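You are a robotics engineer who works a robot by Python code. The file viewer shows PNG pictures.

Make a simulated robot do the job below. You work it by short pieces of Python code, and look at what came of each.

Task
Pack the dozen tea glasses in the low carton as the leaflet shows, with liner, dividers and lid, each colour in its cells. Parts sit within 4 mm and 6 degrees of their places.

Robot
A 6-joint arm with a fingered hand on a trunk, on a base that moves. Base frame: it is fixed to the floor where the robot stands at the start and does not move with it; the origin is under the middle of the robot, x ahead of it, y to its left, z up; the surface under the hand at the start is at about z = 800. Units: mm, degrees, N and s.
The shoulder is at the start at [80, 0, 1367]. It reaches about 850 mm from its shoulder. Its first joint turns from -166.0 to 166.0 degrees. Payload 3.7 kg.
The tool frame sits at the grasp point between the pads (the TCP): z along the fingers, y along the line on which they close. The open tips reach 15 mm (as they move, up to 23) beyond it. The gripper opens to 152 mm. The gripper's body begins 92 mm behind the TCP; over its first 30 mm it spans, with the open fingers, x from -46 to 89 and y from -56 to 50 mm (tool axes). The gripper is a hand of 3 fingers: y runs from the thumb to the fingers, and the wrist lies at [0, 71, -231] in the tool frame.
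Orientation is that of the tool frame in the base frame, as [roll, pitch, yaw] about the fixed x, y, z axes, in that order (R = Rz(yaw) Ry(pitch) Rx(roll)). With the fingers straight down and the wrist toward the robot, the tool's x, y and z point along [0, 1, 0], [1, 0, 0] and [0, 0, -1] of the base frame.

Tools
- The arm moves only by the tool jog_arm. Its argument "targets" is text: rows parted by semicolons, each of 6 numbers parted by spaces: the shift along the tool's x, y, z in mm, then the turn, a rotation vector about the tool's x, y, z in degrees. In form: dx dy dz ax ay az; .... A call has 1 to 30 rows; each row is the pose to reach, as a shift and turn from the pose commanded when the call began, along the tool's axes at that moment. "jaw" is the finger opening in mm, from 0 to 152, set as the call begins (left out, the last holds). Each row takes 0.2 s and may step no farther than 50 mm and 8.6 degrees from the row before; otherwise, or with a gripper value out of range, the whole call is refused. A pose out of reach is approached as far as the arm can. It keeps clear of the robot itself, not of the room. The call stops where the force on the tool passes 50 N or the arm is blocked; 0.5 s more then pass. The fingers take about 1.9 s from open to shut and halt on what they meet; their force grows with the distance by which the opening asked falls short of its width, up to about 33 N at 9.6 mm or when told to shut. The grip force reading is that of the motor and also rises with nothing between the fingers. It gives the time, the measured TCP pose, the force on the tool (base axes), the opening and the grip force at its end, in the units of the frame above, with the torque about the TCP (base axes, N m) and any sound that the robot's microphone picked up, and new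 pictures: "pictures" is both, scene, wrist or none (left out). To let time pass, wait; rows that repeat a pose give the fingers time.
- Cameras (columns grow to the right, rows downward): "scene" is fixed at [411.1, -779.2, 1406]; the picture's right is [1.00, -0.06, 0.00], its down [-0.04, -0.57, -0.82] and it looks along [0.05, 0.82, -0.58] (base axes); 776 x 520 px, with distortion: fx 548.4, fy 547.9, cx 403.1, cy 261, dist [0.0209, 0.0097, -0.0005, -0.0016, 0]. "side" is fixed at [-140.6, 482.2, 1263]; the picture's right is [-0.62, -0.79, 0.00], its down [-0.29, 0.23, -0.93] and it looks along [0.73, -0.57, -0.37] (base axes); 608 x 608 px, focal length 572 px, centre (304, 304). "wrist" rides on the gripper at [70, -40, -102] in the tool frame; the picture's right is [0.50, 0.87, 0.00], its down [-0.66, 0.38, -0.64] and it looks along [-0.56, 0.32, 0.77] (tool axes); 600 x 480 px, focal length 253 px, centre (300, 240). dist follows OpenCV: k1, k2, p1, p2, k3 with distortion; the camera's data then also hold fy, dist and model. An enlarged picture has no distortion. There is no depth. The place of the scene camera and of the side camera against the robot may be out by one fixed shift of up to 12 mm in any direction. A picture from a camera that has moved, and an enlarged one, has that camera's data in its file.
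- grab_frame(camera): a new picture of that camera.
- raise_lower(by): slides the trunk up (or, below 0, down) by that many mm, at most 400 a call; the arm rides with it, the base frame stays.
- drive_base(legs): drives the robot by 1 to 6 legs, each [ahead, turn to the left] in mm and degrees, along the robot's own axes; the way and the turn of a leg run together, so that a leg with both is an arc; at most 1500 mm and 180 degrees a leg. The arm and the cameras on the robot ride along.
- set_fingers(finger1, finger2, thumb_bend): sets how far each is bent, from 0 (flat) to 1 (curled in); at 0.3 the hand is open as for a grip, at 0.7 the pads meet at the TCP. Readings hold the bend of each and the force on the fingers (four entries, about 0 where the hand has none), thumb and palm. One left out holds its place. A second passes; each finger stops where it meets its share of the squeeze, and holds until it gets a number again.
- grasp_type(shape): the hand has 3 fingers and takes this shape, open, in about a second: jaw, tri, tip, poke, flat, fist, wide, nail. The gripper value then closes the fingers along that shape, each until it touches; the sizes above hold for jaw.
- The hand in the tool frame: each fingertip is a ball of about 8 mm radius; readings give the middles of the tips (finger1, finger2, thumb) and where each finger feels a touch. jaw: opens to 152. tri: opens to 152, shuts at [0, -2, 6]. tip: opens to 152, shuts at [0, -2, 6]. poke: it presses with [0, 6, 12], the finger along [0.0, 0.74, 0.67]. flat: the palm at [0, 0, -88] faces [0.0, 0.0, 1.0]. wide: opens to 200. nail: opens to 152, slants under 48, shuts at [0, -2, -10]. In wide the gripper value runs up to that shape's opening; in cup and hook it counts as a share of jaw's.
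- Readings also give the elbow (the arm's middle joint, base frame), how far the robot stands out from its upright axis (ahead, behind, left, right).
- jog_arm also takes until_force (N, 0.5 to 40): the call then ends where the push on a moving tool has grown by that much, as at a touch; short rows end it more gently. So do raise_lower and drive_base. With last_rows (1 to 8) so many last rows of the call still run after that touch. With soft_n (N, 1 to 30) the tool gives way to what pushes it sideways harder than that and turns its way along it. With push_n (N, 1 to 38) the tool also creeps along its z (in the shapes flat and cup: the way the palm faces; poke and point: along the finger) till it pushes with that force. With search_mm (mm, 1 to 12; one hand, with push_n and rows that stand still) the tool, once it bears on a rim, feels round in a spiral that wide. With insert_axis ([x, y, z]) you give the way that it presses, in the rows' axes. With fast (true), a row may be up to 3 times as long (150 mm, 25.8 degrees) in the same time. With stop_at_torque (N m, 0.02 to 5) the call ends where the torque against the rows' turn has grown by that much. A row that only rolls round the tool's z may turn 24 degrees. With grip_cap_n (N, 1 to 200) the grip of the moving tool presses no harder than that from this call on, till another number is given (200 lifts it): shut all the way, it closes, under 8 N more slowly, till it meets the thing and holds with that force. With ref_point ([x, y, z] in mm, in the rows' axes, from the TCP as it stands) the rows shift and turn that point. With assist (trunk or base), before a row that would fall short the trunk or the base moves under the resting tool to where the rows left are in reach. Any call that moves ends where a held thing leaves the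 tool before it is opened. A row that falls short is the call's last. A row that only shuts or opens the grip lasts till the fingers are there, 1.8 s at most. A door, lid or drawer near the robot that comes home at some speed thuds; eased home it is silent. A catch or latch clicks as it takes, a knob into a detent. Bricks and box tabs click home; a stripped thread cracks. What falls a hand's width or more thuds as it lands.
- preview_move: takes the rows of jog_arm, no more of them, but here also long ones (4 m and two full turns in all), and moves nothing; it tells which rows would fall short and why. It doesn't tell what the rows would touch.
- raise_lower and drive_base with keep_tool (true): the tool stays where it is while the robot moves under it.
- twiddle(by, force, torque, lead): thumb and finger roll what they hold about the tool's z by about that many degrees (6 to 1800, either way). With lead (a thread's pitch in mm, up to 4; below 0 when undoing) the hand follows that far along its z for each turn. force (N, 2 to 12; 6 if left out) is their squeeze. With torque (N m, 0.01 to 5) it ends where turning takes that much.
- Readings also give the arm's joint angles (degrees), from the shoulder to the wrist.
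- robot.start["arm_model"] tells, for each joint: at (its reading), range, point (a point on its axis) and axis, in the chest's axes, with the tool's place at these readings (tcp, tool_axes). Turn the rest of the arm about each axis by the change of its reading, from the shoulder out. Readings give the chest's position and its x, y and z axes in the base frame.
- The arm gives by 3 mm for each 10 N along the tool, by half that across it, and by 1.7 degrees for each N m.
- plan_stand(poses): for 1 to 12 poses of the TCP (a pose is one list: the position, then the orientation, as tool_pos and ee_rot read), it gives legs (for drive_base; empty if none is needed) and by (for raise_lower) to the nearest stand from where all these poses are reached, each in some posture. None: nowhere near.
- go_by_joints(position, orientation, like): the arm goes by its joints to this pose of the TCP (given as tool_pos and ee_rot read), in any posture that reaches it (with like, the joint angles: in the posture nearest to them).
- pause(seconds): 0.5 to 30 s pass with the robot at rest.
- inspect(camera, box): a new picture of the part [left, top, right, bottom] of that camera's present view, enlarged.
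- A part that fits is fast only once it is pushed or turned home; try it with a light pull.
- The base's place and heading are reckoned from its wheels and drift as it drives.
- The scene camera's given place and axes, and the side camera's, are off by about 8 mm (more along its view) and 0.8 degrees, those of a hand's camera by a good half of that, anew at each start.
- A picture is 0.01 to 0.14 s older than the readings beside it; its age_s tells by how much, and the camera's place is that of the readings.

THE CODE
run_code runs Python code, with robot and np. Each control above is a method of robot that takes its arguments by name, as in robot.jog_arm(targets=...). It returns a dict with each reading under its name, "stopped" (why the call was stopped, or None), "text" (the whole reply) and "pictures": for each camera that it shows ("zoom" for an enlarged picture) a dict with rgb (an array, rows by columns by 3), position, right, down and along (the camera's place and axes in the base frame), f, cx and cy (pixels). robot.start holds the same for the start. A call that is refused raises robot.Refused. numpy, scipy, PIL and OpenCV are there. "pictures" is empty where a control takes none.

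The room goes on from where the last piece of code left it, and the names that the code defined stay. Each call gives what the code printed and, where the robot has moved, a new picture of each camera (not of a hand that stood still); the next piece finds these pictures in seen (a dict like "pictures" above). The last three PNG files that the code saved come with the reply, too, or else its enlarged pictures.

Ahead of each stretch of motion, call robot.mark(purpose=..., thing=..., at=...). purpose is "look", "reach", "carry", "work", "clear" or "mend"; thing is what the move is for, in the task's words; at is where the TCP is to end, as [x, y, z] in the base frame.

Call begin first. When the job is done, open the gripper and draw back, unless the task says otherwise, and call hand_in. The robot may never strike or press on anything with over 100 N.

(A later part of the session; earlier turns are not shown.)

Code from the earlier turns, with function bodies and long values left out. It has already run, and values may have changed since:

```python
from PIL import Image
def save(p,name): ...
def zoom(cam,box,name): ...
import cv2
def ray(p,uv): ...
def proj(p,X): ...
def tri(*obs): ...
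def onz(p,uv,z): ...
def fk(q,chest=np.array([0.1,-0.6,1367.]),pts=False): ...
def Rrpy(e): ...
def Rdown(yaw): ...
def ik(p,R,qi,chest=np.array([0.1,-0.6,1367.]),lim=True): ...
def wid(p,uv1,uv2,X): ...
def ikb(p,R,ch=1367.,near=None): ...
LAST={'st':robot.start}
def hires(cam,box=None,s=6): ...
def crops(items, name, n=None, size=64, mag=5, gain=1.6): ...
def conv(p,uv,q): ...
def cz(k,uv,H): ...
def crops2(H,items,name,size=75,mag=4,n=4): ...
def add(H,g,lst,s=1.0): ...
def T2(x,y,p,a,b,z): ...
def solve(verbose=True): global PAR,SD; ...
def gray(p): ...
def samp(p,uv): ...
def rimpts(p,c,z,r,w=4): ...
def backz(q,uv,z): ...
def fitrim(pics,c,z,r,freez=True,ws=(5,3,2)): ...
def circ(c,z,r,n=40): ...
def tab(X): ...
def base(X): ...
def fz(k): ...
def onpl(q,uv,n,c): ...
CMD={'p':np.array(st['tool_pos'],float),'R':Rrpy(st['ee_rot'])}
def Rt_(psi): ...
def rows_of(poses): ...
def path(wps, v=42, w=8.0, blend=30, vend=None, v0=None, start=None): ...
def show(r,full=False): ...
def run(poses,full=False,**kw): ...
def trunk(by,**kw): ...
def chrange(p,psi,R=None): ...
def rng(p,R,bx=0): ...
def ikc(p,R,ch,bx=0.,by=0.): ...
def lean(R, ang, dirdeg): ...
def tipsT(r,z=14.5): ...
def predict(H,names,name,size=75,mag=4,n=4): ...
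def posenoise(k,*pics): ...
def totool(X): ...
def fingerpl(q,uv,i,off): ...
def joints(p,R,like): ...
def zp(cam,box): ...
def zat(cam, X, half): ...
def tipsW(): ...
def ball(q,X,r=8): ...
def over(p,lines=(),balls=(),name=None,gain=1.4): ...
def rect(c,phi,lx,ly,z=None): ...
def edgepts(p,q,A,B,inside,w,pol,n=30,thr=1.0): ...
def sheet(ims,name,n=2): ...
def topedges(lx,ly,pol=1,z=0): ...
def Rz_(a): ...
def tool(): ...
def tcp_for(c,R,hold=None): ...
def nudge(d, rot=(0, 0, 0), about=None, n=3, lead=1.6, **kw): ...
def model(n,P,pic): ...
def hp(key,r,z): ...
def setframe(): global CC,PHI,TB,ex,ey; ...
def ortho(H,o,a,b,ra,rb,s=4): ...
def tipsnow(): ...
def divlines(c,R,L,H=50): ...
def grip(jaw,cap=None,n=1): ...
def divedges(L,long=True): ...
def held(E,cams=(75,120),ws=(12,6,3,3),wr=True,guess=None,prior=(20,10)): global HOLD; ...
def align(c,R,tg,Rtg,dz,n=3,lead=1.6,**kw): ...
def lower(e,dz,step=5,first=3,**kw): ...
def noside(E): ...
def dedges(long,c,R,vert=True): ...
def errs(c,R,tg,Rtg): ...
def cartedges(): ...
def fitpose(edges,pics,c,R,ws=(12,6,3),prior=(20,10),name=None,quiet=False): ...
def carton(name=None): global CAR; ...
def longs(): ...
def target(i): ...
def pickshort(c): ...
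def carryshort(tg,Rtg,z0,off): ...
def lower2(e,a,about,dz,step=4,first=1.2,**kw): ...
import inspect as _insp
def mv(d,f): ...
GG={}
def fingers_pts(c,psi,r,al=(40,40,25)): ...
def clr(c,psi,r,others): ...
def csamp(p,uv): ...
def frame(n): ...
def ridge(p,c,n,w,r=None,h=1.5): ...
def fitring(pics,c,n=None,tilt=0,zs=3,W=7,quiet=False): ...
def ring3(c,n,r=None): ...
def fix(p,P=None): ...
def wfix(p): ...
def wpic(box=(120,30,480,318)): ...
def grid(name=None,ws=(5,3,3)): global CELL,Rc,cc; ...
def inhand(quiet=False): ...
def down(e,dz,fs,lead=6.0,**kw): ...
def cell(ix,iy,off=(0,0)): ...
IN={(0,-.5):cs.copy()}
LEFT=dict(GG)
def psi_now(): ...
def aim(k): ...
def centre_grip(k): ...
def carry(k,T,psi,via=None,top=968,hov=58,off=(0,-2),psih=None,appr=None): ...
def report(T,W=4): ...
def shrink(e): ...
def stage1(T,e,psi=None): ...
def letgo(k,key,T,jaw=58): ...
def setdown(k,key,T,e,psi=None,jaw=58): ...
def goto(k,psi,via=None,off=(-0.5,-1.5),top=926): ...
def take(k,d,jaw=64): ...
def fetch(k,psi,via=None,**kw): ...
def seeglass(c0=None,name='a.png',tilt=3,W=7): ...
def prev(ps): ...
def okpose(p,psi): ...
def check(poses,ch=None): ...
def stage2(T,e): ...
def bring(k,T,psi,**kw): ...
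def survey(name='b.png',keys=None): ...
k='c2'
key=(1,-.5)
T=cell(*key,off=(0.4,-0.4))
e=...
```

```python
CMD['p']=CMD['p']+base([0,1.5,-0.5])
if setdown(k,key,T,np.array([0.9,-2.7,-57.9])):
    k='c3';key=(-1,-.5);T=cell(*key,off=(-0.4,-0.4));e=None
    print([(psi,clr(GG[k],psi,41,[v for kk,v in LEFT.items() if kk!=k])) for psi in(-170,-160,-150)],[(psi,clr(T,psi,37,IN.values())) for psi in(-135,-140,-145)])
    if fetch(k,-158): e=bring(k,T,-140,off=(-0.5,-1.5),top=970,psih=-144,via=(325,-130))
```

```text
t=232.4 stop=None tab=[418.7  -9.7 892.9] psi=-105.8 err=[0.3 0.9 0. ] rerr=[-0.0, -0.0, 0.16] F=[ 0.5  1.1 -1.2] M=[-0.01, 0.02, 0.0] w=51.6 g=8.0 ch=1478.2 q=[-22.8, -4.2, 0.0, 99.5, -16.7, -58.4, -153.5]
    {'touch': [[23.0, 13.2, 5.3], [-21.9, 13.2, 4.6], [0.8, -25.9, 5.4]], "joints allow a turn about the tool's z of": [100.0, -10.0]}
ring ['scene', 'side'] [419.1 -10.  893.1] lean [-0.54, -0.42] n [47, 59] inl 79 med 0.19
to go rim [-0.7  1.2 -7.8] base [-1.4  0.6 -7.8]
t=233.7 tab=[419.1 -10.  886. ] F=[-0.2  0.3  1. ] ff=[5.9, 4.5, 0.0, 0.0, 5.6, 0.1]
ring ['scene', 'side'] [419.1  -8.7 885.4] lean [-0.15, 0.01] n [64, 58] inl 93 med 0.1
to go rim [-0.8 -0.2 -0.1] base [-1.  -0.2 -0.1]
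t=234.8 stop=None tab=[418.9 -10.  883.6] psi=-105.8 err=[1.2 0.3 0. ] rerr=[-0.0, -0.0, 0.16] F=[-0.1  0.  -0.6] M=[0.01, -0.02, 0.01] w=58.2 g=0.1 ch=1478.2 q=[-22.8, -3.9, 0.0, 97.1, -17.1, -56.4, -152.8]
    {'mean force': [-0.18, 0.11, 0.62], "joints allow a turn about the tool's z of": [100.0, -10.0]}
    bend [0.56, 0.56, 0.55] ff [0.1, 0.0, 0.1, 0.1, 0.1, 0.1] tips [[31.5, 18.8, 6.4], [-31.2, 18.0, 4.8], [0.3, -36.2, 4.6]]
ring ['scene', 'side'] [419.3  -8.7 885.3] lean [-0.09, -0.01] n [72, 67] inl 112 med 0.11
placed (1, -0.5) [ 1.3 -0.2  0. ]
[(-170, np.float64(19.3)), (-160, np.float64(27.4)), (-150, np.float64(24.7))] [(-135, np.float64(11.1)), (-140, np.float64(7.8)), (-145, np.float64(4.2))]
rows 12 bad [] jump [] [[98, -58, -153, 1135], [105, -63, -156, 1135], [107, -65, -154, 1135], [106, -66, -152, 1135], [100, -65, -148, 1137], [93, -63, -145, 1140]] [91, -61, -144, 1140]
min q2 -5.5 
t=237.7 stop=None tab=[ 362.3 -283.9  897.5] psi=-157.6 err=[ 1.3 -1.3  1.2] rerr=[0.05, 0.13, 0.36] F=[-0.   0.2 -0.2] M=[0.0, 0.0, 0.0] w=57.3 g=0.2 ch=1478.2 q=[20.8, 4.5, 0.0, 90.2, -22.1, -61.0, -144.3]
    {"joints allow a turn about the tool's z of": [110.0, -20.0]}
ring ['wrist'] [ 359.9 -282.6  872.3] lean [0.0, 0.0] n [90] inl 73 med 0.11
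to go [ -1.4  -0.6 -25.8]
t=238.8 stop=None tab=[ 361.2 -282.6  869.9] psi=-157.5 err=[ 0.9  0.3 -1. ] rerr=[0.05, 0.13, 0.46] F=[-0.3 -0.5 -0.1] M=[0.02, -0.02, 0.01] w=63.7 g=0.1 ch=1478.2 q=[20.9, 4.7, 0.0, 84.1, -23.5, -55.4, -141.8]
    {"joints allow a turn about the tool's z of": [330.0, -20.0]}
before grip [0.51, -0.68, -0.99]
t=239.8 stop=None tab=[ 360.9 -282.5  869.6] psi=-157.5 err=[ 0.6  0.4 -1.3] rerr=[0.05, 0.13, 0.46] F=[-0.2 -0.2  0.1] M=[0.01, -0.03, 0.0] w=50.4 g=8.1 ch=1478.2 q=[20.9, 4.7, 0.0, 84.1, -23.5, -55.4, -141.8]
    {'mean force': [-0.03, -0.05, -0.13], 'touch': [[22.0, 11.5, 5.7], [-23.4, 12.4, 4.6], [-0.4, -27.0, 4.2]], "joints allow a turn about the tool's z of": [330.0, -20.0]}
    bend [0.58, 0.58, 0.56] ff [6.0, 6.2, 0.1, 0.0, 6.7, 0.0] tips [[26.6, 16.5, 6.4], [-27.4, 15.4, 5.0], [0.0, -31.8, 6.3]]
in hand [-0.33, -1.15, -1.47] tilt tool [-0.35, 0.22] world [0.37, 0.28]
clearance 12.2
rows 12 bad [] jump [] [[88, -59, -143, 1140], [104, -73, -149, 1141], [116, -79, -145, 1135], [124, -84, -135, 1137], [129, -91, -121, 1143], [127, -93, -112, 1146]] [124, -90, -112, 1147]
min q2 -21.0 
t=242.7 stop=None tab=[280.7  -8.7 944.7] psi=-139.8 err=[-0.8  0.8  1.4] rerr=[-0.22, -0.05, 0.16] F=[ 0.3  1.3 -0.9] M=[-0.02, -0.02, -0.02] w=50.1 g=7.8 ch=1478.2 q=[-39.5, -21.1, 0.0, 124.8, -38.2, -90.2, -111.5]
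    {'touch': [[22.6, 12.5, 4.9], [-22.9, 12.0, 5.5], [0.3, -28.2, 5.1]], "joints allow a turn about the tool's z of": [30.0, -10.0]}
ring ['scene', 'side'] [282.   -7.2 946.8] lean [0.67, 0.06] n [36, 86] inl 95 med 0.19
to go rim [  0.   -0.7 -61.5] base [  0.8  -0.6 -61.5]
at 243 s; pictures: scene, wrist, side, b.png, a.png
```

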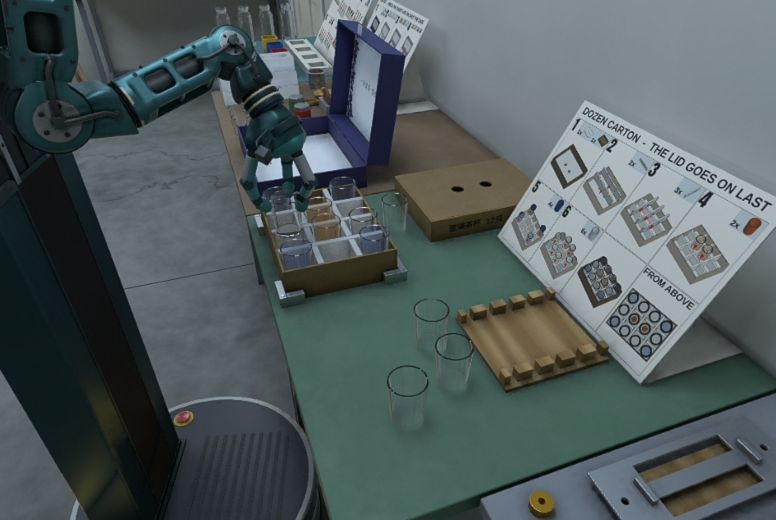

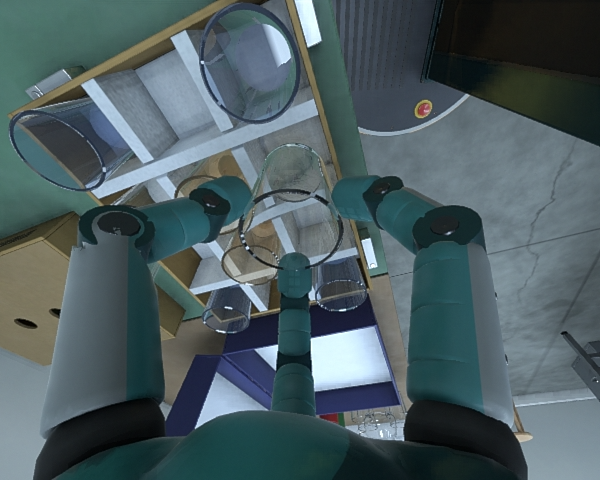

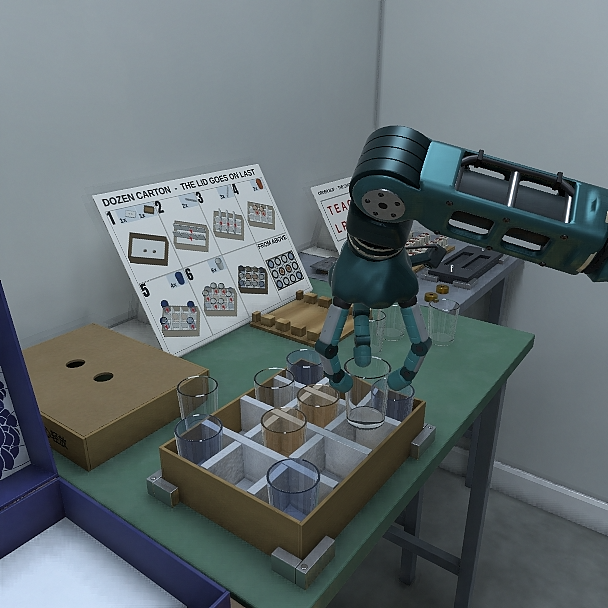

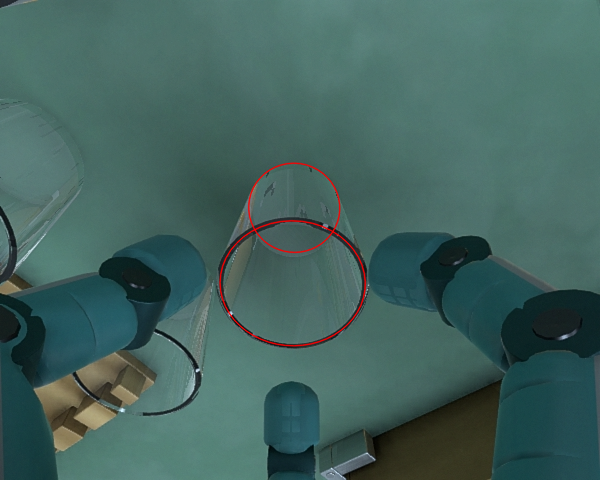

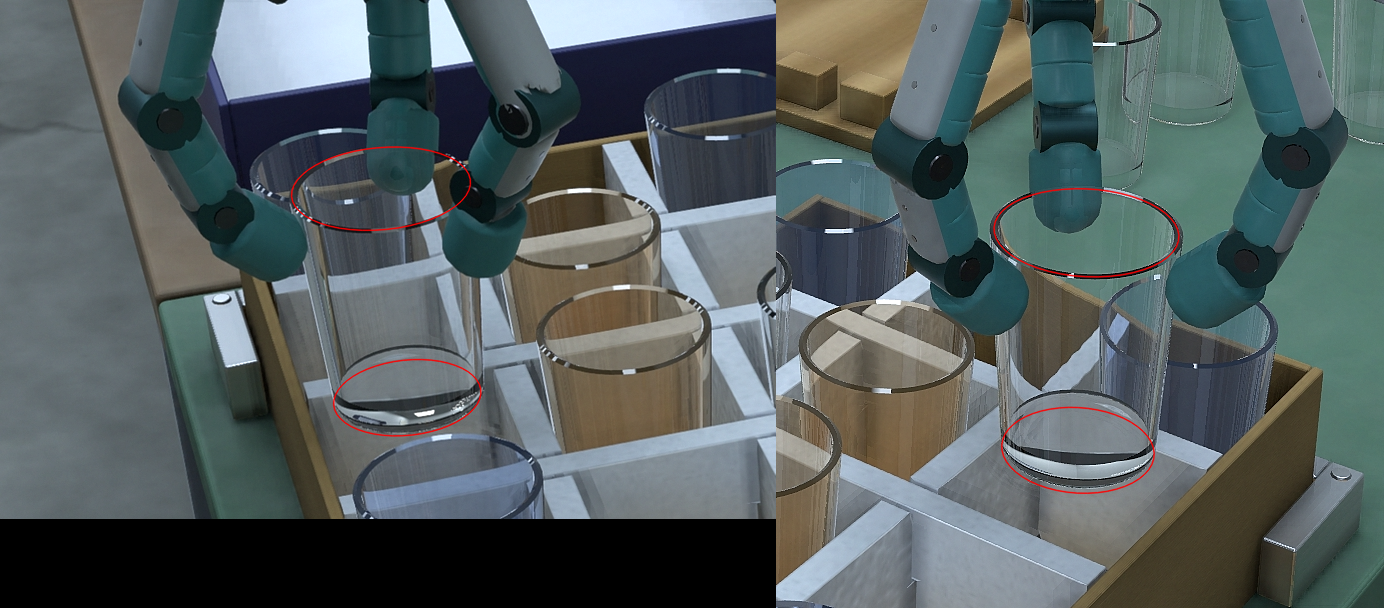

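```python
if setdown(k,key,T,e):
    k='c5';key=(0,-1.5);T=cell(*key,off=(0,0.6));e=None
    print([(psi,clr(GG[k],psi,41,[v for kk,v in LEFT.items() if kk!=k])) for psi in(-190,-180,-170)],[(psi,clr(T,psi,33,IN.values())) for psi in(-184,-182,-180,-178,-176)])
    if fetch(k,-180,via=(365,-170)): e=bring(k,T,-180,off=(-0.5,-1.5),top=964)
```

```text
t=244.1 stop=None tab=[282.6  -8.1 889.5] psi=-139.8 err=[ 0.7  1.7 -0.3] rerr=[-0.22, -0.05, 0.16] F=[ 1.2  0.5 -1.7] M=[0.02, -0.02, 0.0] w=50.1 g=8.1 ch=1478.2 q=[-39.1, -20.8, 0.0, 112.6, -38.6, -80.5, -104.5]
    {'touch': [[22.2, 11.7, 4.9], [-22.9, 11.8, 4.9], [0.6, -27.2, 4.3]], "joints allow a turn about the tool's z of": [50.0, -10.0]}
ring ['scene', 'side'] [284.7  -7.7 891.5] lean [0.48, 0.38] n [71, 85] inl 130 med 0.12
to go rim [-2.7 -0.2 -6.2] base [-2.1  0.3 -6.2]
touch: stopped in row 4: 
t=245.7 tab=[281.4  -9.9 883.2] F=[-0.7 -0.2  0.8] ff=[6.2, 6.3, 0.0, 0.0, 6.9, 0.0]
ring ['scene', 'side'] [283.4  -8.3 885.4] lean [0.24, 0.21] n [70, 88] inl 132 med 0.12
to go rim [-1.4  0.4 -0.1] base [-1.1  0.7 -0.1]
t=246.9 stop=None tab=[281.3  -9.9 883. ] psi=-139.8 err=[ 0.6 -0.3 -0.4] rerr=[-0.22, -0.05, 0.16] F=[-0.  -0.4 -0.1] M=[0.0, -0.02, -0.02] w=57.4 g=0.1 ch=1478.2 q=[-39.2, -20.9, 0.0, 111.2, -38.8, -79.5, -103.5]
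    {'mean force': [-0.05, -0.14, 0.49], "joints allow a turn about the tool's z of": [50.0, -10.0]}
    bend [0.55, 0.55, 0.55] ff [0.1, 0.0, 0.0, 0.1, 0.0, 0.1] tips [[31.9, 17.4, 6.3], [-32.2, 18.3, 6.8], [0.6, -37.5, 6.2]]
ring ['scene', 'side'] [283.   -8.7 885.3] lean [-0.17, -0.04] n [76, 87] inl 145 med 0.1
placed (-1, -0.5) [ 0.6 -1.1 -0. ]
[(-190, np.float64(26.9)), (-180, np.float64(34.1)), (-170, np.float64(26.0))] [(-184, np.float64(0.8)), (-182, np.float64(2.1)), (-180, np.float64(1.9)), (-178, np.float64(0.7)), (-176, np.float64(-0.5))]
rows 14 bad [] jump [] [[113, -81, -104, 1147], [118, -83, -112, 1146], [115, -79, -123, 1138], [105, -77, -127, 1135], [92, -74, -128, 1145], [72, -68, -124, 1171], [55, -62, -117, 1199]] [51, -60, -115, 1201]
min q2 -21.3 
t=250.2 stop=None tab=[ 436.9 -372.8  896.5] psi=-179.6 err=[0.4 1.2 0.2] rerr=[-0.1, -0.1, 0.36] F=[ 0.2 -0.6  0.3] M=[0.03, 0.01, -0.03] w=59.1 g=0.0 ch=1478.2 q=[21.7, 30.2, 0.0, 51.4, -35.8, -59.5, -115.7]
    {"joints allow a turn about the tool's z of": [30.0, -40.0]}
ring ['wrist'] [ 437.3 -372.8  870.1] lean [0.0, 0.0] n [90] inl 76 med 0.1
to go [  0.6  -2.2 -27. ]
t=251.4 stop=None tab=[ 438.2 -374.9  872.6] psi=-179.5 err=[1.5 0.2 2.9] rerr=[-0.2, -0.1, 0.46] F=[-0.4 -0.6 -0.1] M=[0.0, -0.02, -0.01] w=65.1 g=0.0 ch=1478.2 q=[21.9, 33.8, 0.0, 38.6, -39.6, -52.1, -109.0]
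    {"joints allow a turn about the tool's z of": [10.0, -40.0]}
before grip [1.18, 0.05, 0.61]
t=252.3 stop=None tab=[ 438.5 -374.8  870.9] psi=-179.6 err=[1.7 0.4 1.2] rerr=[-0.1, -0.1, 0.36] F=[ 0.7 -1.   0.5] M=[0.03, 0.04, 0.02] w=52.0 g=7.7 ch=1478.1 q=[21.9, 33.7, 0.0, 38.7, -39.6, -52.1, -109.0]
    {'mean force': [-0.01, 0.15, 0.14], 'touch': [[21.8, 13.8, 5.1], [-22.1, 12.6, 5.0], [-1.4, -25.6, 4.9]], "joints allow a turn about the tool's z of": [10.0, -40.0]}
    bend [0.58, 0.58, 0.56] ff [5.9, 5.0, 0.1, 0.0, 4.3, 0.0] tips [[27.5, 15.5, 5.0], [-28.0, 16.9, 5.6], [-0.8, -32.5, 5.1]]
in hand [-0.65, 0.0, -0.43] tilt tool [-0.57, 0.57] world [0.47, 0.67]
clearance 18.2
rows 13 bad [] jump [] [[45, -56, -112, 1207], [67, -71, -124, 1194], [86, -81, -124, 1164], [99, -90, -119, 1146], [109, -98, -112, 1138], [113, -106, -103, 1135], [110, -104, -98, 1135]] [110, -104, -98, 1135]
min q2 -3.9 
t=255.4 stop=None tab=[347.9 -77.  945.2] psi=-179.6 err=[-1.3 -0.3  1.9] rerr=[-0.2, -0.1, 0.36] F=[-0.7 -0.7 -0.8] M=[-0.01, -0.01, -0.01] w=51.5 g=7.8 ch=1478.2 q=[-19.6, -4.2, 0.0, 110.7, -41.6, -104.5, -98.4]
    {'touch': [[21.8, 14.6, 5.5], [-22.2, 13.2, 5.0], [-1.5, -26.1, 4.8]], "joints allow a turn about the tool's z of": [10.0, -70.0]}
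ring ['scene', 'side'] [348.9 -75.1 946.7] lean [0.73, 0.59] n [51, 71] inl 93 med 0.15
to go rim [  0.7  -0.1 -61.4] base [  1.7   0.7 -61.4]
at 255 s; pictures: scene, wrist, side, b.png, a.png
```

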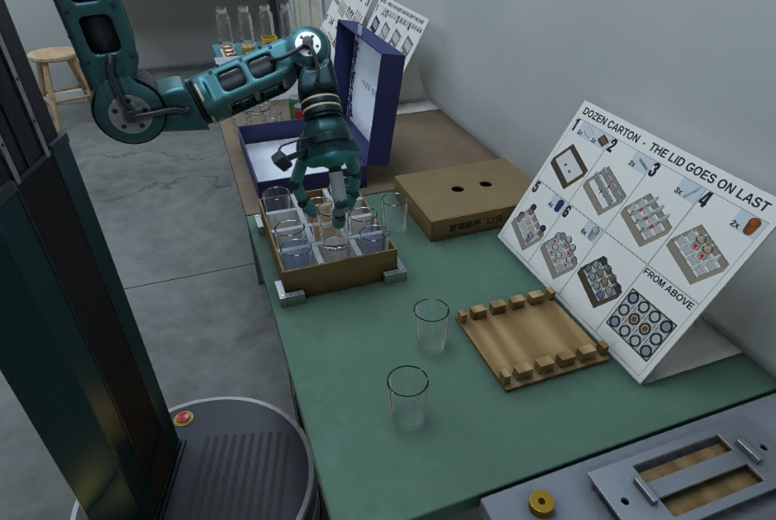

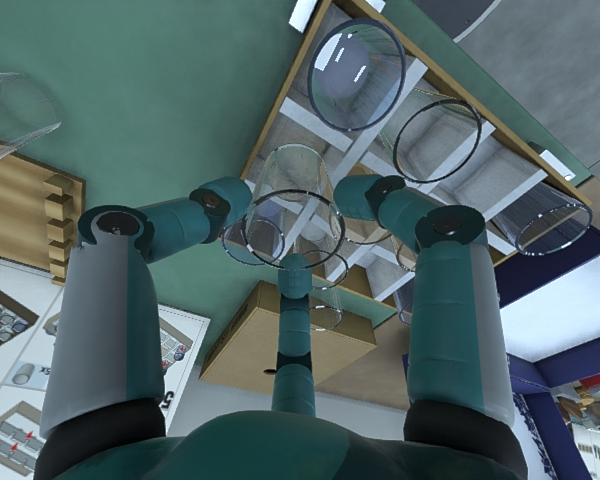

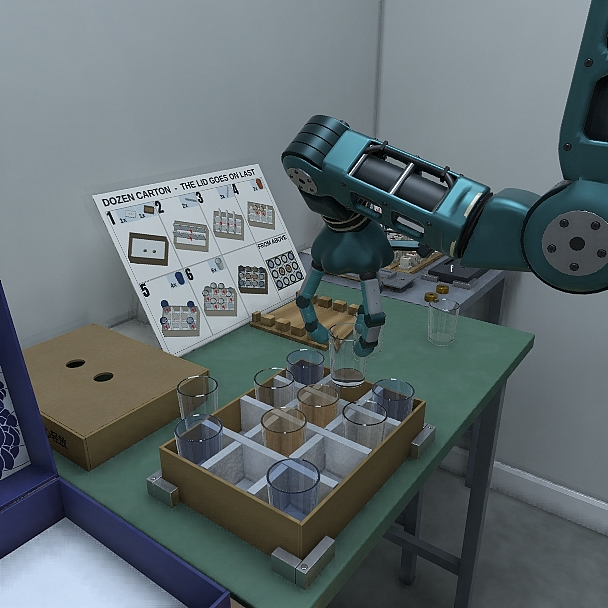

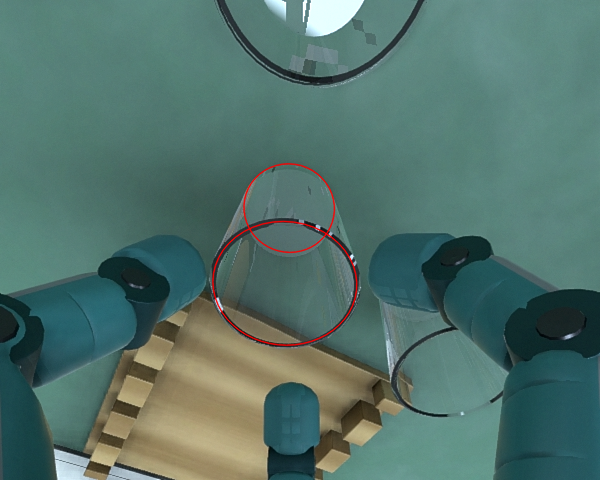

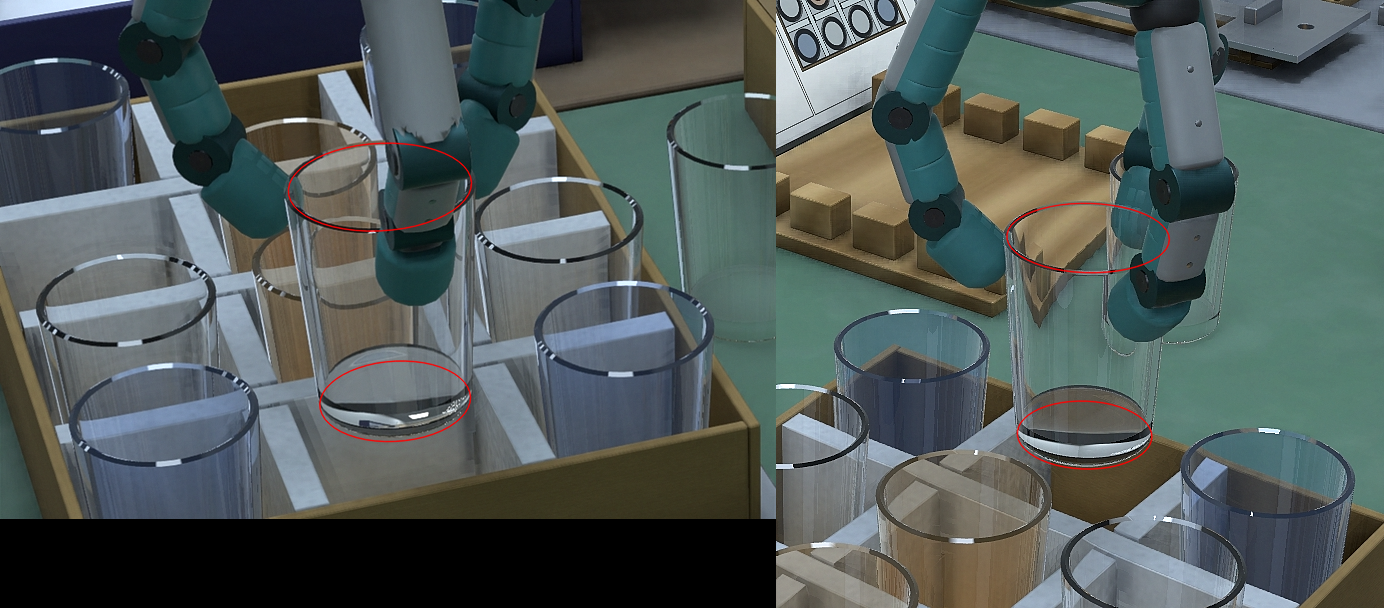

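```python
def stage1t(T,e,psi=None,stop=19):
    dz=-e[2]-stop;p0=CMD['p'].copy();s=shrink(e);a0=psi_now();psi=a0 if psi is None else psi
    fs=(0.1,0.34,0.66,0.9,1)
    ps=[(p0+base([s[0]*min(1,f*dz/10),s[1]*min(1,f*dz/10),-dz*f]),Rt_(a0+(psi-a0)*min(1,f*1.15))) for f in fs]
    if abs(psi-a0)>3 and not check(ps): raise Exception('reach')
    r=run(ps)
    return report(T)
def stage2t(T,e):
    dz=-e[2]+1.0;s=shrink(e);p0,R0=CMD['p'].copy(),CMD['R'].copy()
    ps=[(p0+base([s[0]*min(1,f*dz/3),s[1]*min(1,f*dz/3),-dz*f]),R0) for f in (0.15,0.37,0.6,0.8,0.93,1)]
    r=robot.jog_arm(targets=rows_of(ps),until_force=2.5)
    CMD['p']=ps[-1][0].copy()
    if r['stopped']: CMD['p'][2]=r['tool_pos'][2];print('touch:',r['stopped'][:18])
    LAST['st']={k_:v for k_,v in r.items() if k_!='pictures'};print(f"t={r['time']} tab={tab(r['tool_pos'])} F={tab(r['force'])} ff={r['finger forces']} {r.get('touch')}")
    return report(T)
cs,m,e=stage1t(T,np.array([1.2,0.4,-61.4]),psi=-181.2)
if np.hypot(*e[:2])<2.6:
    cs,m,e=stage2t(T,e)
    Image.fromarray(zp('wrist',[0,0,600,480])['rgb']).save('b.png')
    survey('c.png',[(-1,-1.5),(1,-1.5),(0,-.5)])
```

```text
t=256.9 stop=None tab=[351.6 -76.6 902.3] psi=-181.0 err=[ 1.8 -0.1  1.4] rerr=[-0.0, -0.2, 0.16] F=[-0.1 -0.7  0.4] M=[-0.0, -0.01, 0.0] w=51.8 g=8.2 ch=1478.2 q=[-19.6, -3.9, 0.0, 101.0, -40.4, -98.2, -91.2]
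    {'touch': [[22.7, 13.8, 5.2], [-23.2, 12.7, 4.4], [-1.5, -26.6, 5.2]], "joints allow a turn about the tool's z of": [30.0, -70.0]}
ring ['scene', 'side'] [352.1 -74.8 903.7] lean [0.19, 0.17] n [58, 51] inl 88 med 0.12
to go rim [ -2.4  -0.4 -18.4] base [ -2.2  -0.2 -18.4]
t=258.6 tab=[348.9 -74.6 884.2] F=[-0.4 -1.2  0.5] ff=[5.7, 5.1, 0.0, 0.0, 4.7, 0.1] [[21.9, 13.3, 4.5], [-22.8, 12.7, 5.1], [-1.3, -26.3, 5.8]]
ring ['scene', 'side'] [350.7 -75.3 884.5] lean [0.27, 0.25] n [39, 65] inl 70 med 0.17
to go rim [-1.   0.1  0.8] base [-0.7  0.4  0.8]
(-1, -1.5) [-0.9, 0.6, -0.0] lean [-0.1, -0.0] moved 0.1
(1, -1.5) [1.3, -0.5, -0.0] lean [-0.1, 0.0] moved 0.1
(0, -0.5) [-1.0, 0.3, 0.0] lean [-0.2, 0.0] moved 0.1
at 259 s; pictures: scene, wrist, side, a.png, b.png, c.png
```

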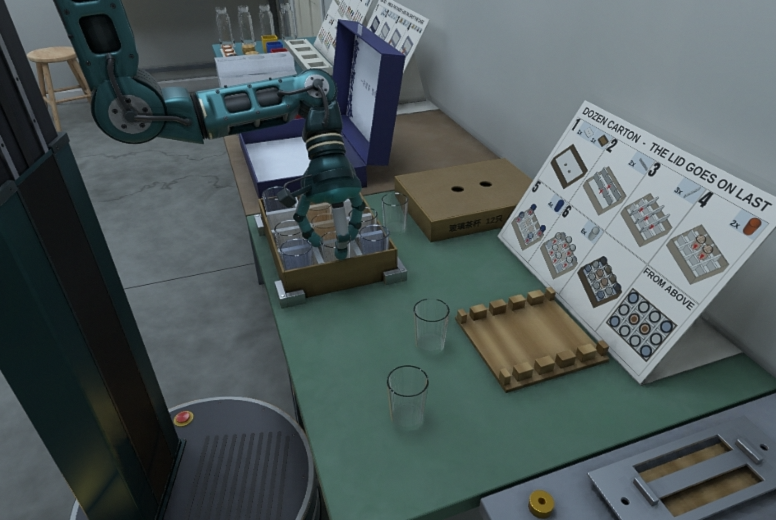

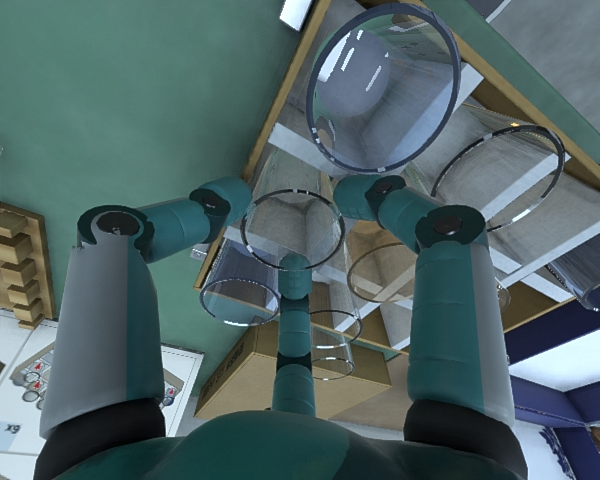

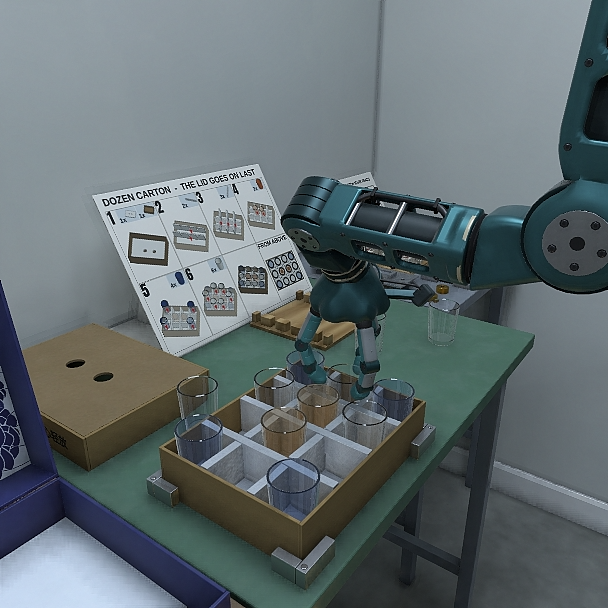

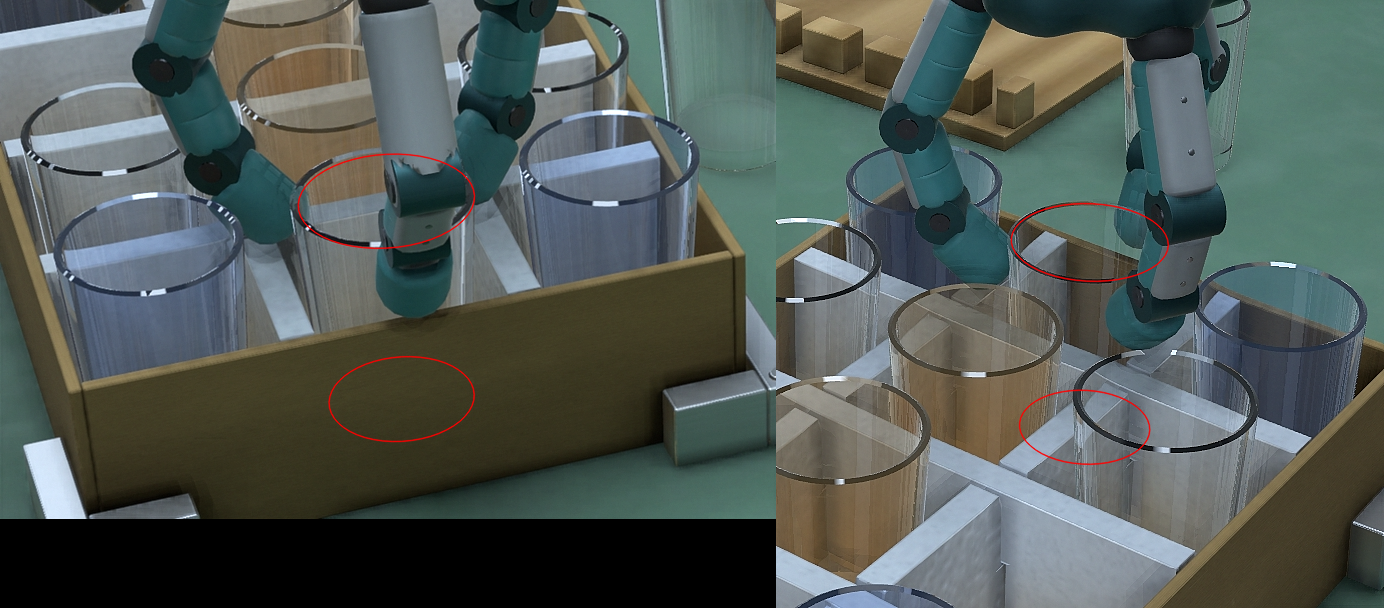

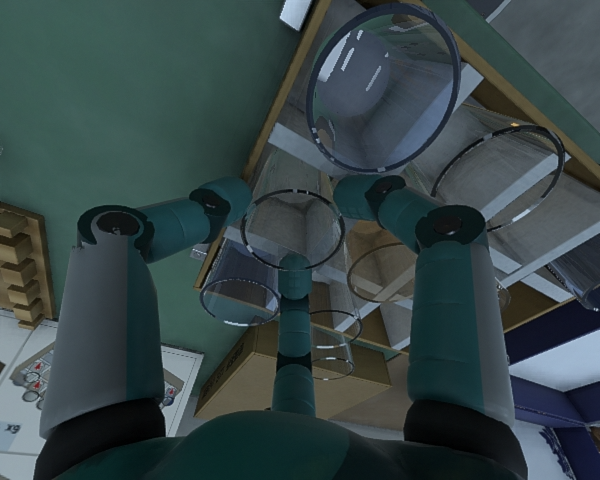

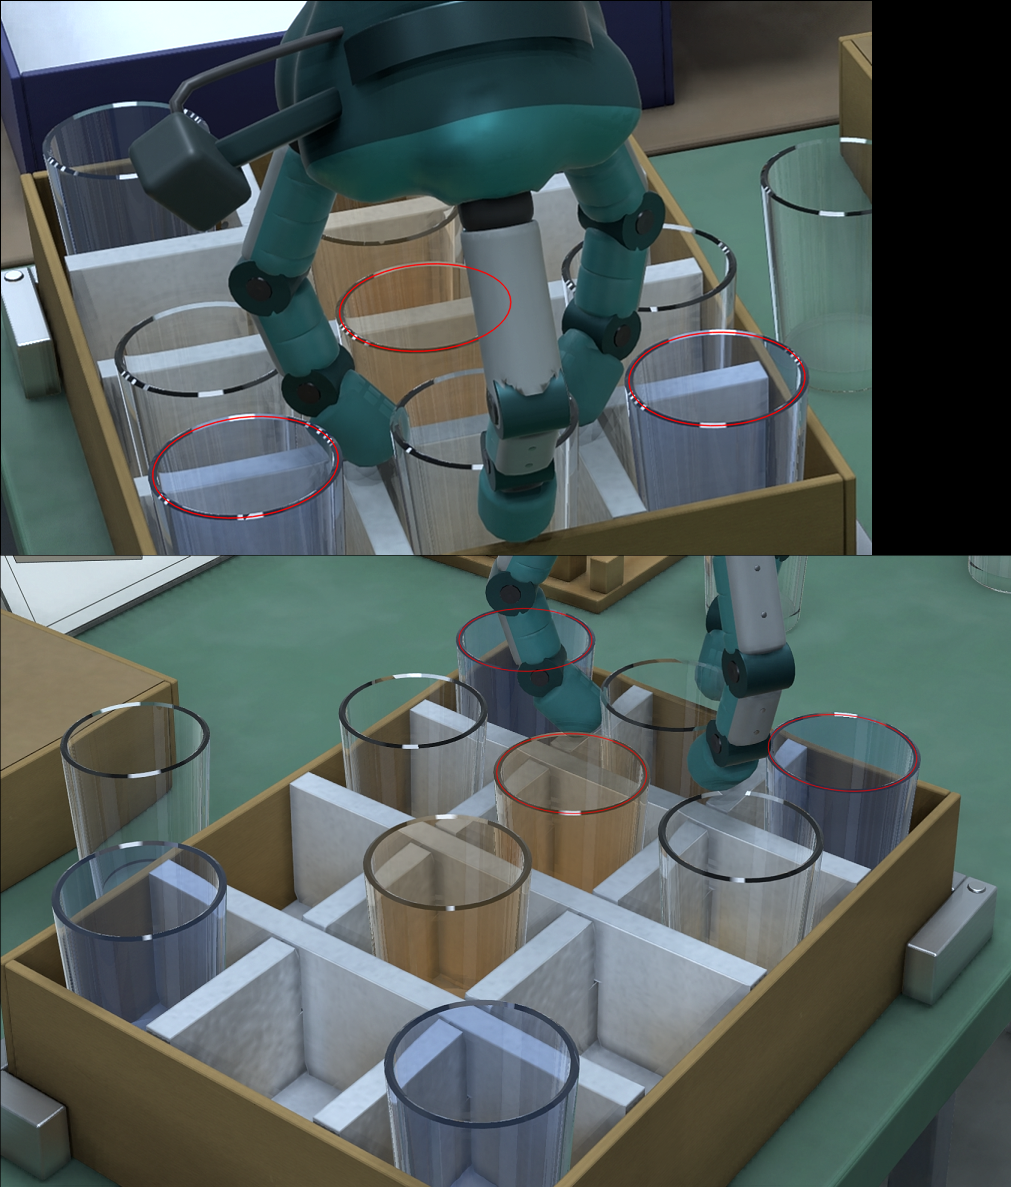

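```python
letgo(k,key,T,56.5)
print(LAST['st'].get('touch'))
k='c6';key=(-1,.5);T=cell(*key,off=(0.6,0.3));e=None
print([(psi,clr(T,psi,33,IN.values())) for psi in(-154,-152,-150,-148,-146)],rng(tab(T)+[0,0,58],Rt_(-150)),rng(tab(T)+[0,0,85],Rt_(-138)))
if fetch(k,-172): e=bring(k,T,-146,off=(-0.5,-1.5),top=970,psih=-138,via=(335,-130))
survey('c.png',[(-1,-1.5),(0,-1.5),(1,-1.5)])
```

```text
t=259.3 stop=None tab=[349.  -74.7 884. ] psi=-181.0 err=[0.4 2.  2.5] rerr=[-0.0, -0.2, 0.16] F=[ 0.6 -0.8  0.4] M=[-0.03, 0.01, -0.01] w=54.8 g=0.1 ch=1478.2 q=[-19.8, -4.1, 0.0, 97.1, -40.1, -95.2, -88.4]
    {'mean force': [0.08, -0.16, 0.93], "joints allow a turn about the tool's z of": [30.0, -70.0]}
    bend [0.57, 0.57, 0.56] ff [0.3, 0.2, 0.0, 0.0, 0.2, 0.0] tips [[29.5, 17.6, 5.8], [-28.8, 16.4, 4.8], [-0.2, -33.7, 5.0]]
ring ['scene', 'side'] [349.6 -75.4 886. ] lean [0.78, -0.23] n [62, 47] inl 79 med 0.22
placed (0, -1.5) [-0.1  0.4  0.7]
None
[(-154, np.float64(2.1)), (-152, np.float64(3.2)), (-150, np.float64(3.0)), (-148, np.float64(1.7)), (-146, np.float64(0.5))] (1454, 1479, -92) (1434, 1479, -105)
rows 12 bad [] jump [] [[98, -96, -89, 1135], [105, -98, -97, 1135], [104, -87, -113, 1136], [96, -76, -127, 1140], [83, -66, -137, 1155], [70, -57, -141, 1171]] [67, -55, -139, 1172]
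min q2 -4.3 
t=262.2 stop=None tab=[ 355.5 -407.5  896. ] psi=-171.9 err=[ 1.4  2.2 -0.3] rerr=[0.03, -0.2, 0.06] F=[0.9 0.  0.7] M=[0.0, -0.02, -0.01] w=55.4 g=0.0 ch=1478.2 q=[33.5, 20.6, 0.0, 67.4, -24.7, -55.2, -139.4]
    {"joints allow a turn about the tool's z of": [70.0, -20.0]}
ring ['wrist'] [ 355.6 -408.7  870.4] lean [0.0, 0.0] n [90] inl 77 med 0.1
to go [  0.6  -3.4 -26.1]
t=263.2 stop=None tab=[ 355.3 -411.9  871.7] psi=-171.9 err=[0.7 0.2 1.1] rerr=[0.01, -0.1, 0.06] F=[-0.4  1.5 -0.2] M=[0.02, 0.0, -0.01] w=63.3 g=0.1 ch=1478.2 q=[33.7, 22.6, 0.0, 58.7, -26.9, -49.1, -136.0]
    {"joints allow a turn about the tool's z of": [50.0, -20.0]}
before grip [0.68, 0.6, 1.41]
t=264.1 stop=None tab=[ 355.4 -411.9  871.3] psi=-171.9 err=[0.8 0.1 0.7] rerr=[-0.18, -0.13, 0.06] F=[-0.6  0.1 -0.1] M=[-0.03, 0.01, -0.01] w=51.0 g=8.2 ch=1478.2 q=[33.7, 22.5, 0.0, 58.8, -26.9, -49.0, -135.9]
    {'mean force': [-0.04, 0.24, 0.09], 'touch': [[23.3, 12.7, 5.1], [-21.9, 13.7, 4.6], [0.9, -25.7, 4.9]], "joints allow a turn about the tool's z of": [50.0, -20.0]}
    bend [0.58, 0.58, 0.57] ff [6.5, 6.0, 0.1, 0.0, 5.7, 0.0] tips [[28.3, 16.0, 5.3], [-27.9, 16.3, 4.8], [0.4, -31.4, 5.4]]
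in hand [-0.38, 0.24, 1.1] tilt tool [-0.99, -0.8] world [0.96, -0.47]
clearance 11.5
rows 17 bad [] jump [] [[63, -52, -138, 1174], [81, -68, -146, 1170], [98, -75, -147, 1148], [111, -79, -143, 1137], [119, -84, -136, 1135], [125, -89, -126, 1138], [127, -97, -114, 1140], [124, -105, -103, 1138], [119, -106, -96, 1138]] [119, -106, -96, 1138]
min q2 -15.9 
t=267.9 stop=None tab=[281.4  58.8 942.7] psi=-145.8 err=[-1.5 -0.3 -0.6] rerr=[-0.19, 0.11, 0.16] F=[-0.2  0.2 -0.5] M=[0.02, 0.02, -0.03] w=49.4 g=8.4 ch=1478.2 q=[-56.5, -13.4, 0.0, 118.9, -41.7, -105.9, -95.7]
    {'touch': [[22.9, 12.7, 6.3], [-22.4, 13.3, 5.8], [1.2, -25.9, 5.4]], "joints allow a turn about the tool's z of": [10.0, -60.0]}
ring ['scene', 'side'] [281.3  61.2 943.6] lean [0.49, 0.01] n [45, 79] inl 102 med 0.13
to go rim [  2.2  -0.7 -58.3] base [  2.8  -0.6 -58.3]
(-1, -1.5) [-0.9, 0.6, 0.0] lean [-0.2, -0.1] moved 0.1
(0, -1.5) [0.5, 3.1, -0.8] lean [-0.0, -0.1] moved 3.1
(1, -1.5) [1.3, -0.6, 0.1] lean [-0.1, -0.0] moved 0.0
at 268 s; pictures: scene, wrist, side, b.png, a.png, c.png
```

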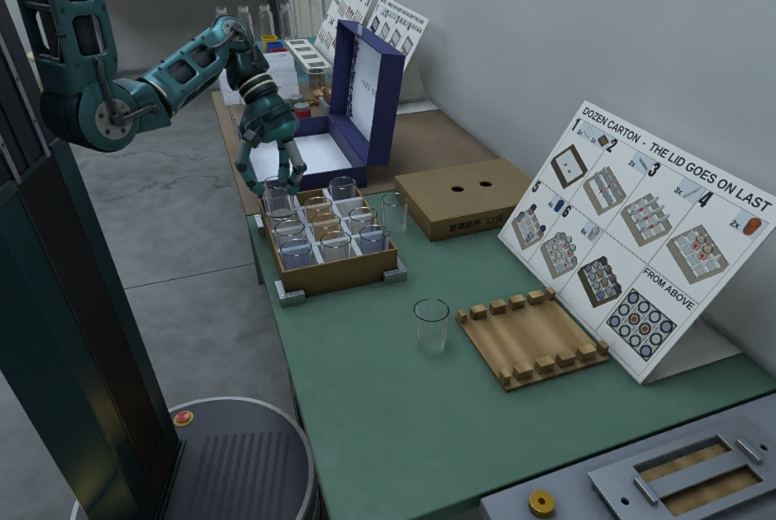

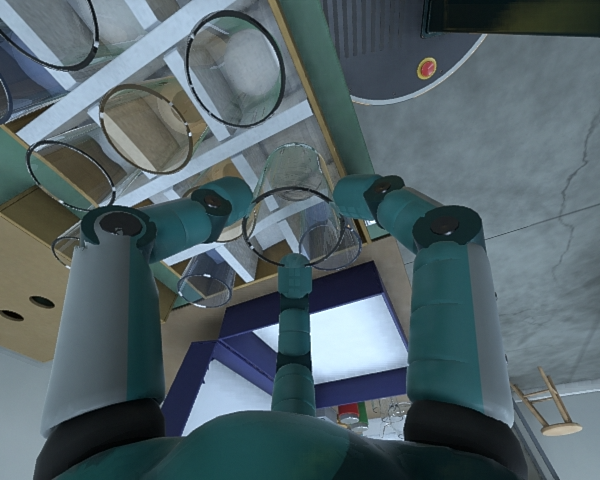

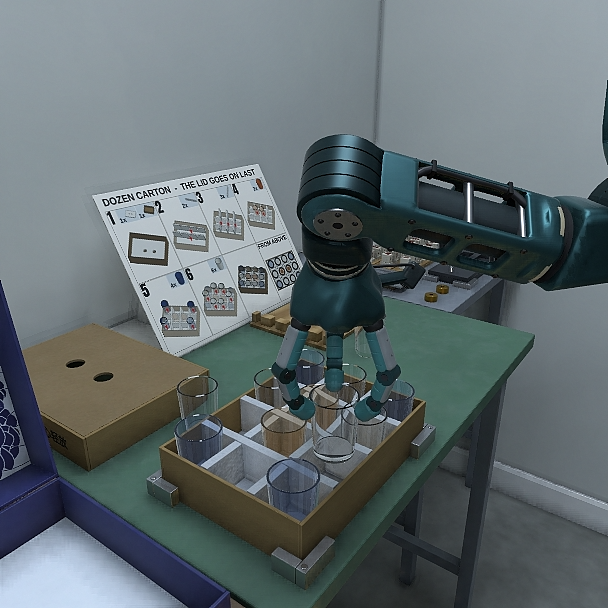

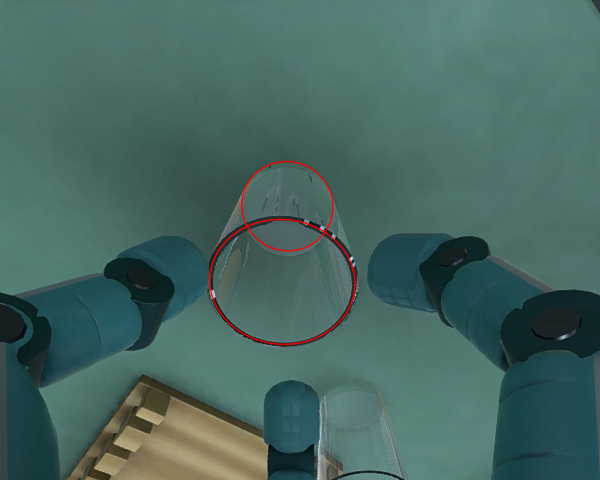

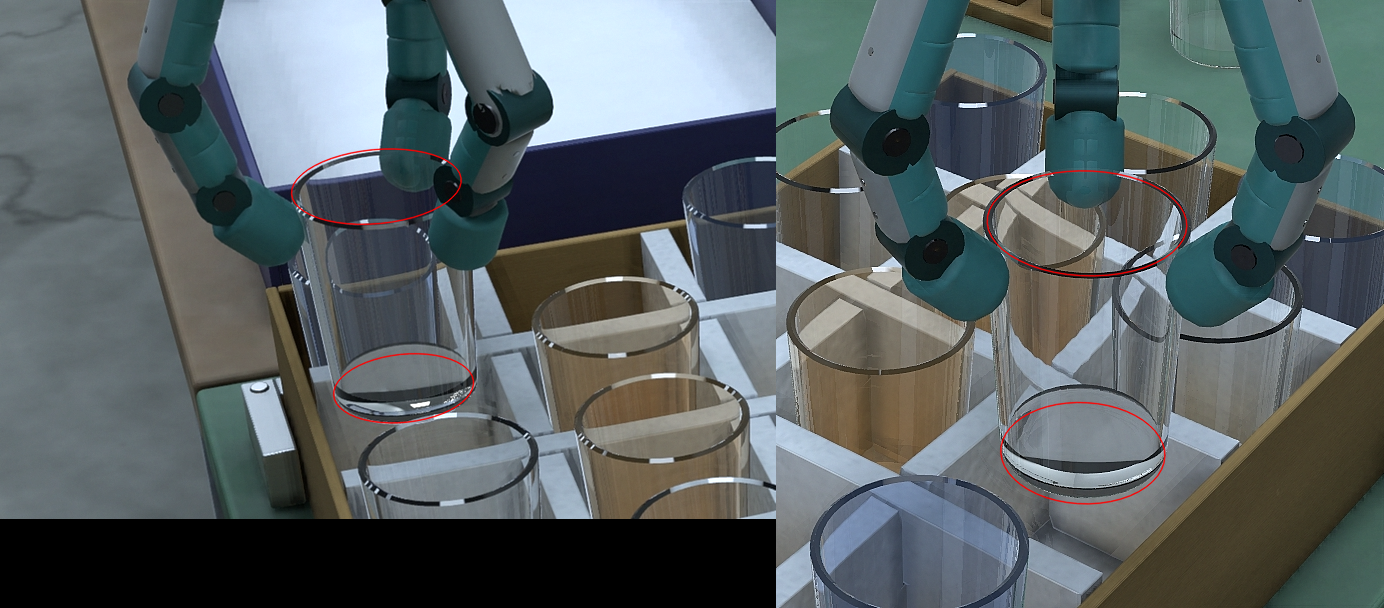

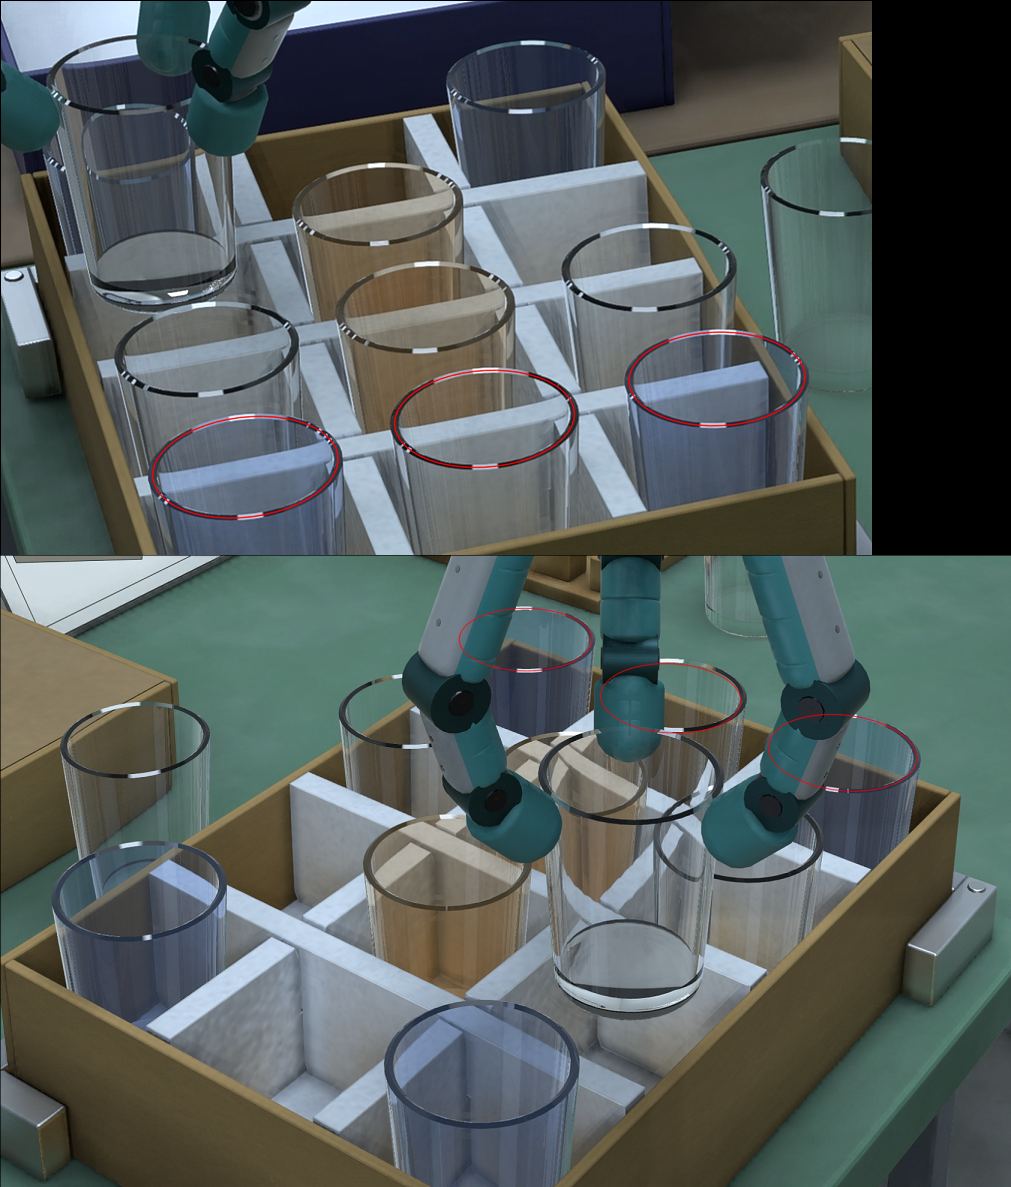

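```python
_src=_insp.getsource(fitring).replace("(-4,-2,0,2,4) if zs>1","np.arange(-3.6,3.7,0.6) if zs>1").replace("np.minimum(s,12)","np.minimum(s,25)").replace("for w in (2.0,1.3,1.0):","for w in (1.5,1.2,1.0):").replace("if w==2.0","if w==1.5")
exec(_src)
cs,m,e=report(T,5)
cs,m,e=stage1t(T,e,psi=-151.3)
if np.hypot(*e[:2])<2.6:
    cs,m,e=stage2t(T,e)
    survey('c.png',[(-1,-.5),(-1,1.5),(0,.5),(0,-1.5)])
```

```text
ring ['scene', 'side'] [282.1  60.1 942.8] lean [0.49, 0.27] n [64, 80] inl 123 med 0.11
to go rim [  1.4   0.4 -57.5] base [  2.    0.8 -57.5]
rows 5 bad [] jump [] [[118, -105, -95, 1138], [115, -105, -92, 1137], [113, -104, -89, 1137], [110, -103, -87, 1137], [110, -103, -86, 1137]] [110, -103, -86, 1137]
min q2 -13.0 
t=269.4 stop=None tab=[284.   60.1 906.6] psi=-151.0 err=[0.  0.6 1.8] rerr=[-0.26, -0.14, 0.26] F=[-0.1 -0.3 -1.1] M=[0.0, 0.0, 0.03] w=49.9 g=8.1 ch=1478.2 q=[-56.3, -12.4, 0.0, 110.0, -40.7, -102.9, -86.3]
    {'touch': [[23.1, 13.3, 5.8], [-22.6, 14.0, 4.9], [0.6, -25.7, 5.5]], "joints allow a turn about the tool's z of": [20.0, -70.0]}
ring ['scene', 'side'] [284.6  61.1 906.4] lean [0.31, 0.17] n [52, 82] inl 115 med 0.11
to go rim [ -1.2  -0.6 -21.1] base [ -0.8  -0.4 -21.1]
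touch: stopped in row 6: 
t=271.3 tab=[283.3  58.9 885.2] F=[-0.2 -0.8  0.3] ff=[6.2, 6.1, 0.0, 0.0, 5.7, 0.0] [[23.4, 12.2, 6.5], [-22.8, 14.5, 4.8], [1.0, -26.2, 4.8]]
ring ['scene', 'side'] [284.2  60.2 885.3] lean [0.01, 0.07] n [55, 78] inl 119 med 0.1
to go rim [-0.7  0.4 -0. ] base [-0.7  0.5 -0. ]
(-1, -0.5) [0.6, -1.1, 0.0] lean [0.1, -0.0] moved 0.1
(-1, 1.5) [0.0, 2.2, 0.0] lean [-0.2, 0.1] moved 0.1
(0, 0.5) [-0.1, -0.3, -0.0] lean [-0.1, 0.0] moved 0.0
(0, -1.5) [0.3, 1.9, 0.0] lean [-0.0, -0.0] moved 1.7
at 271 s; pictures: scene, wrist, side, a.png, c.png
```

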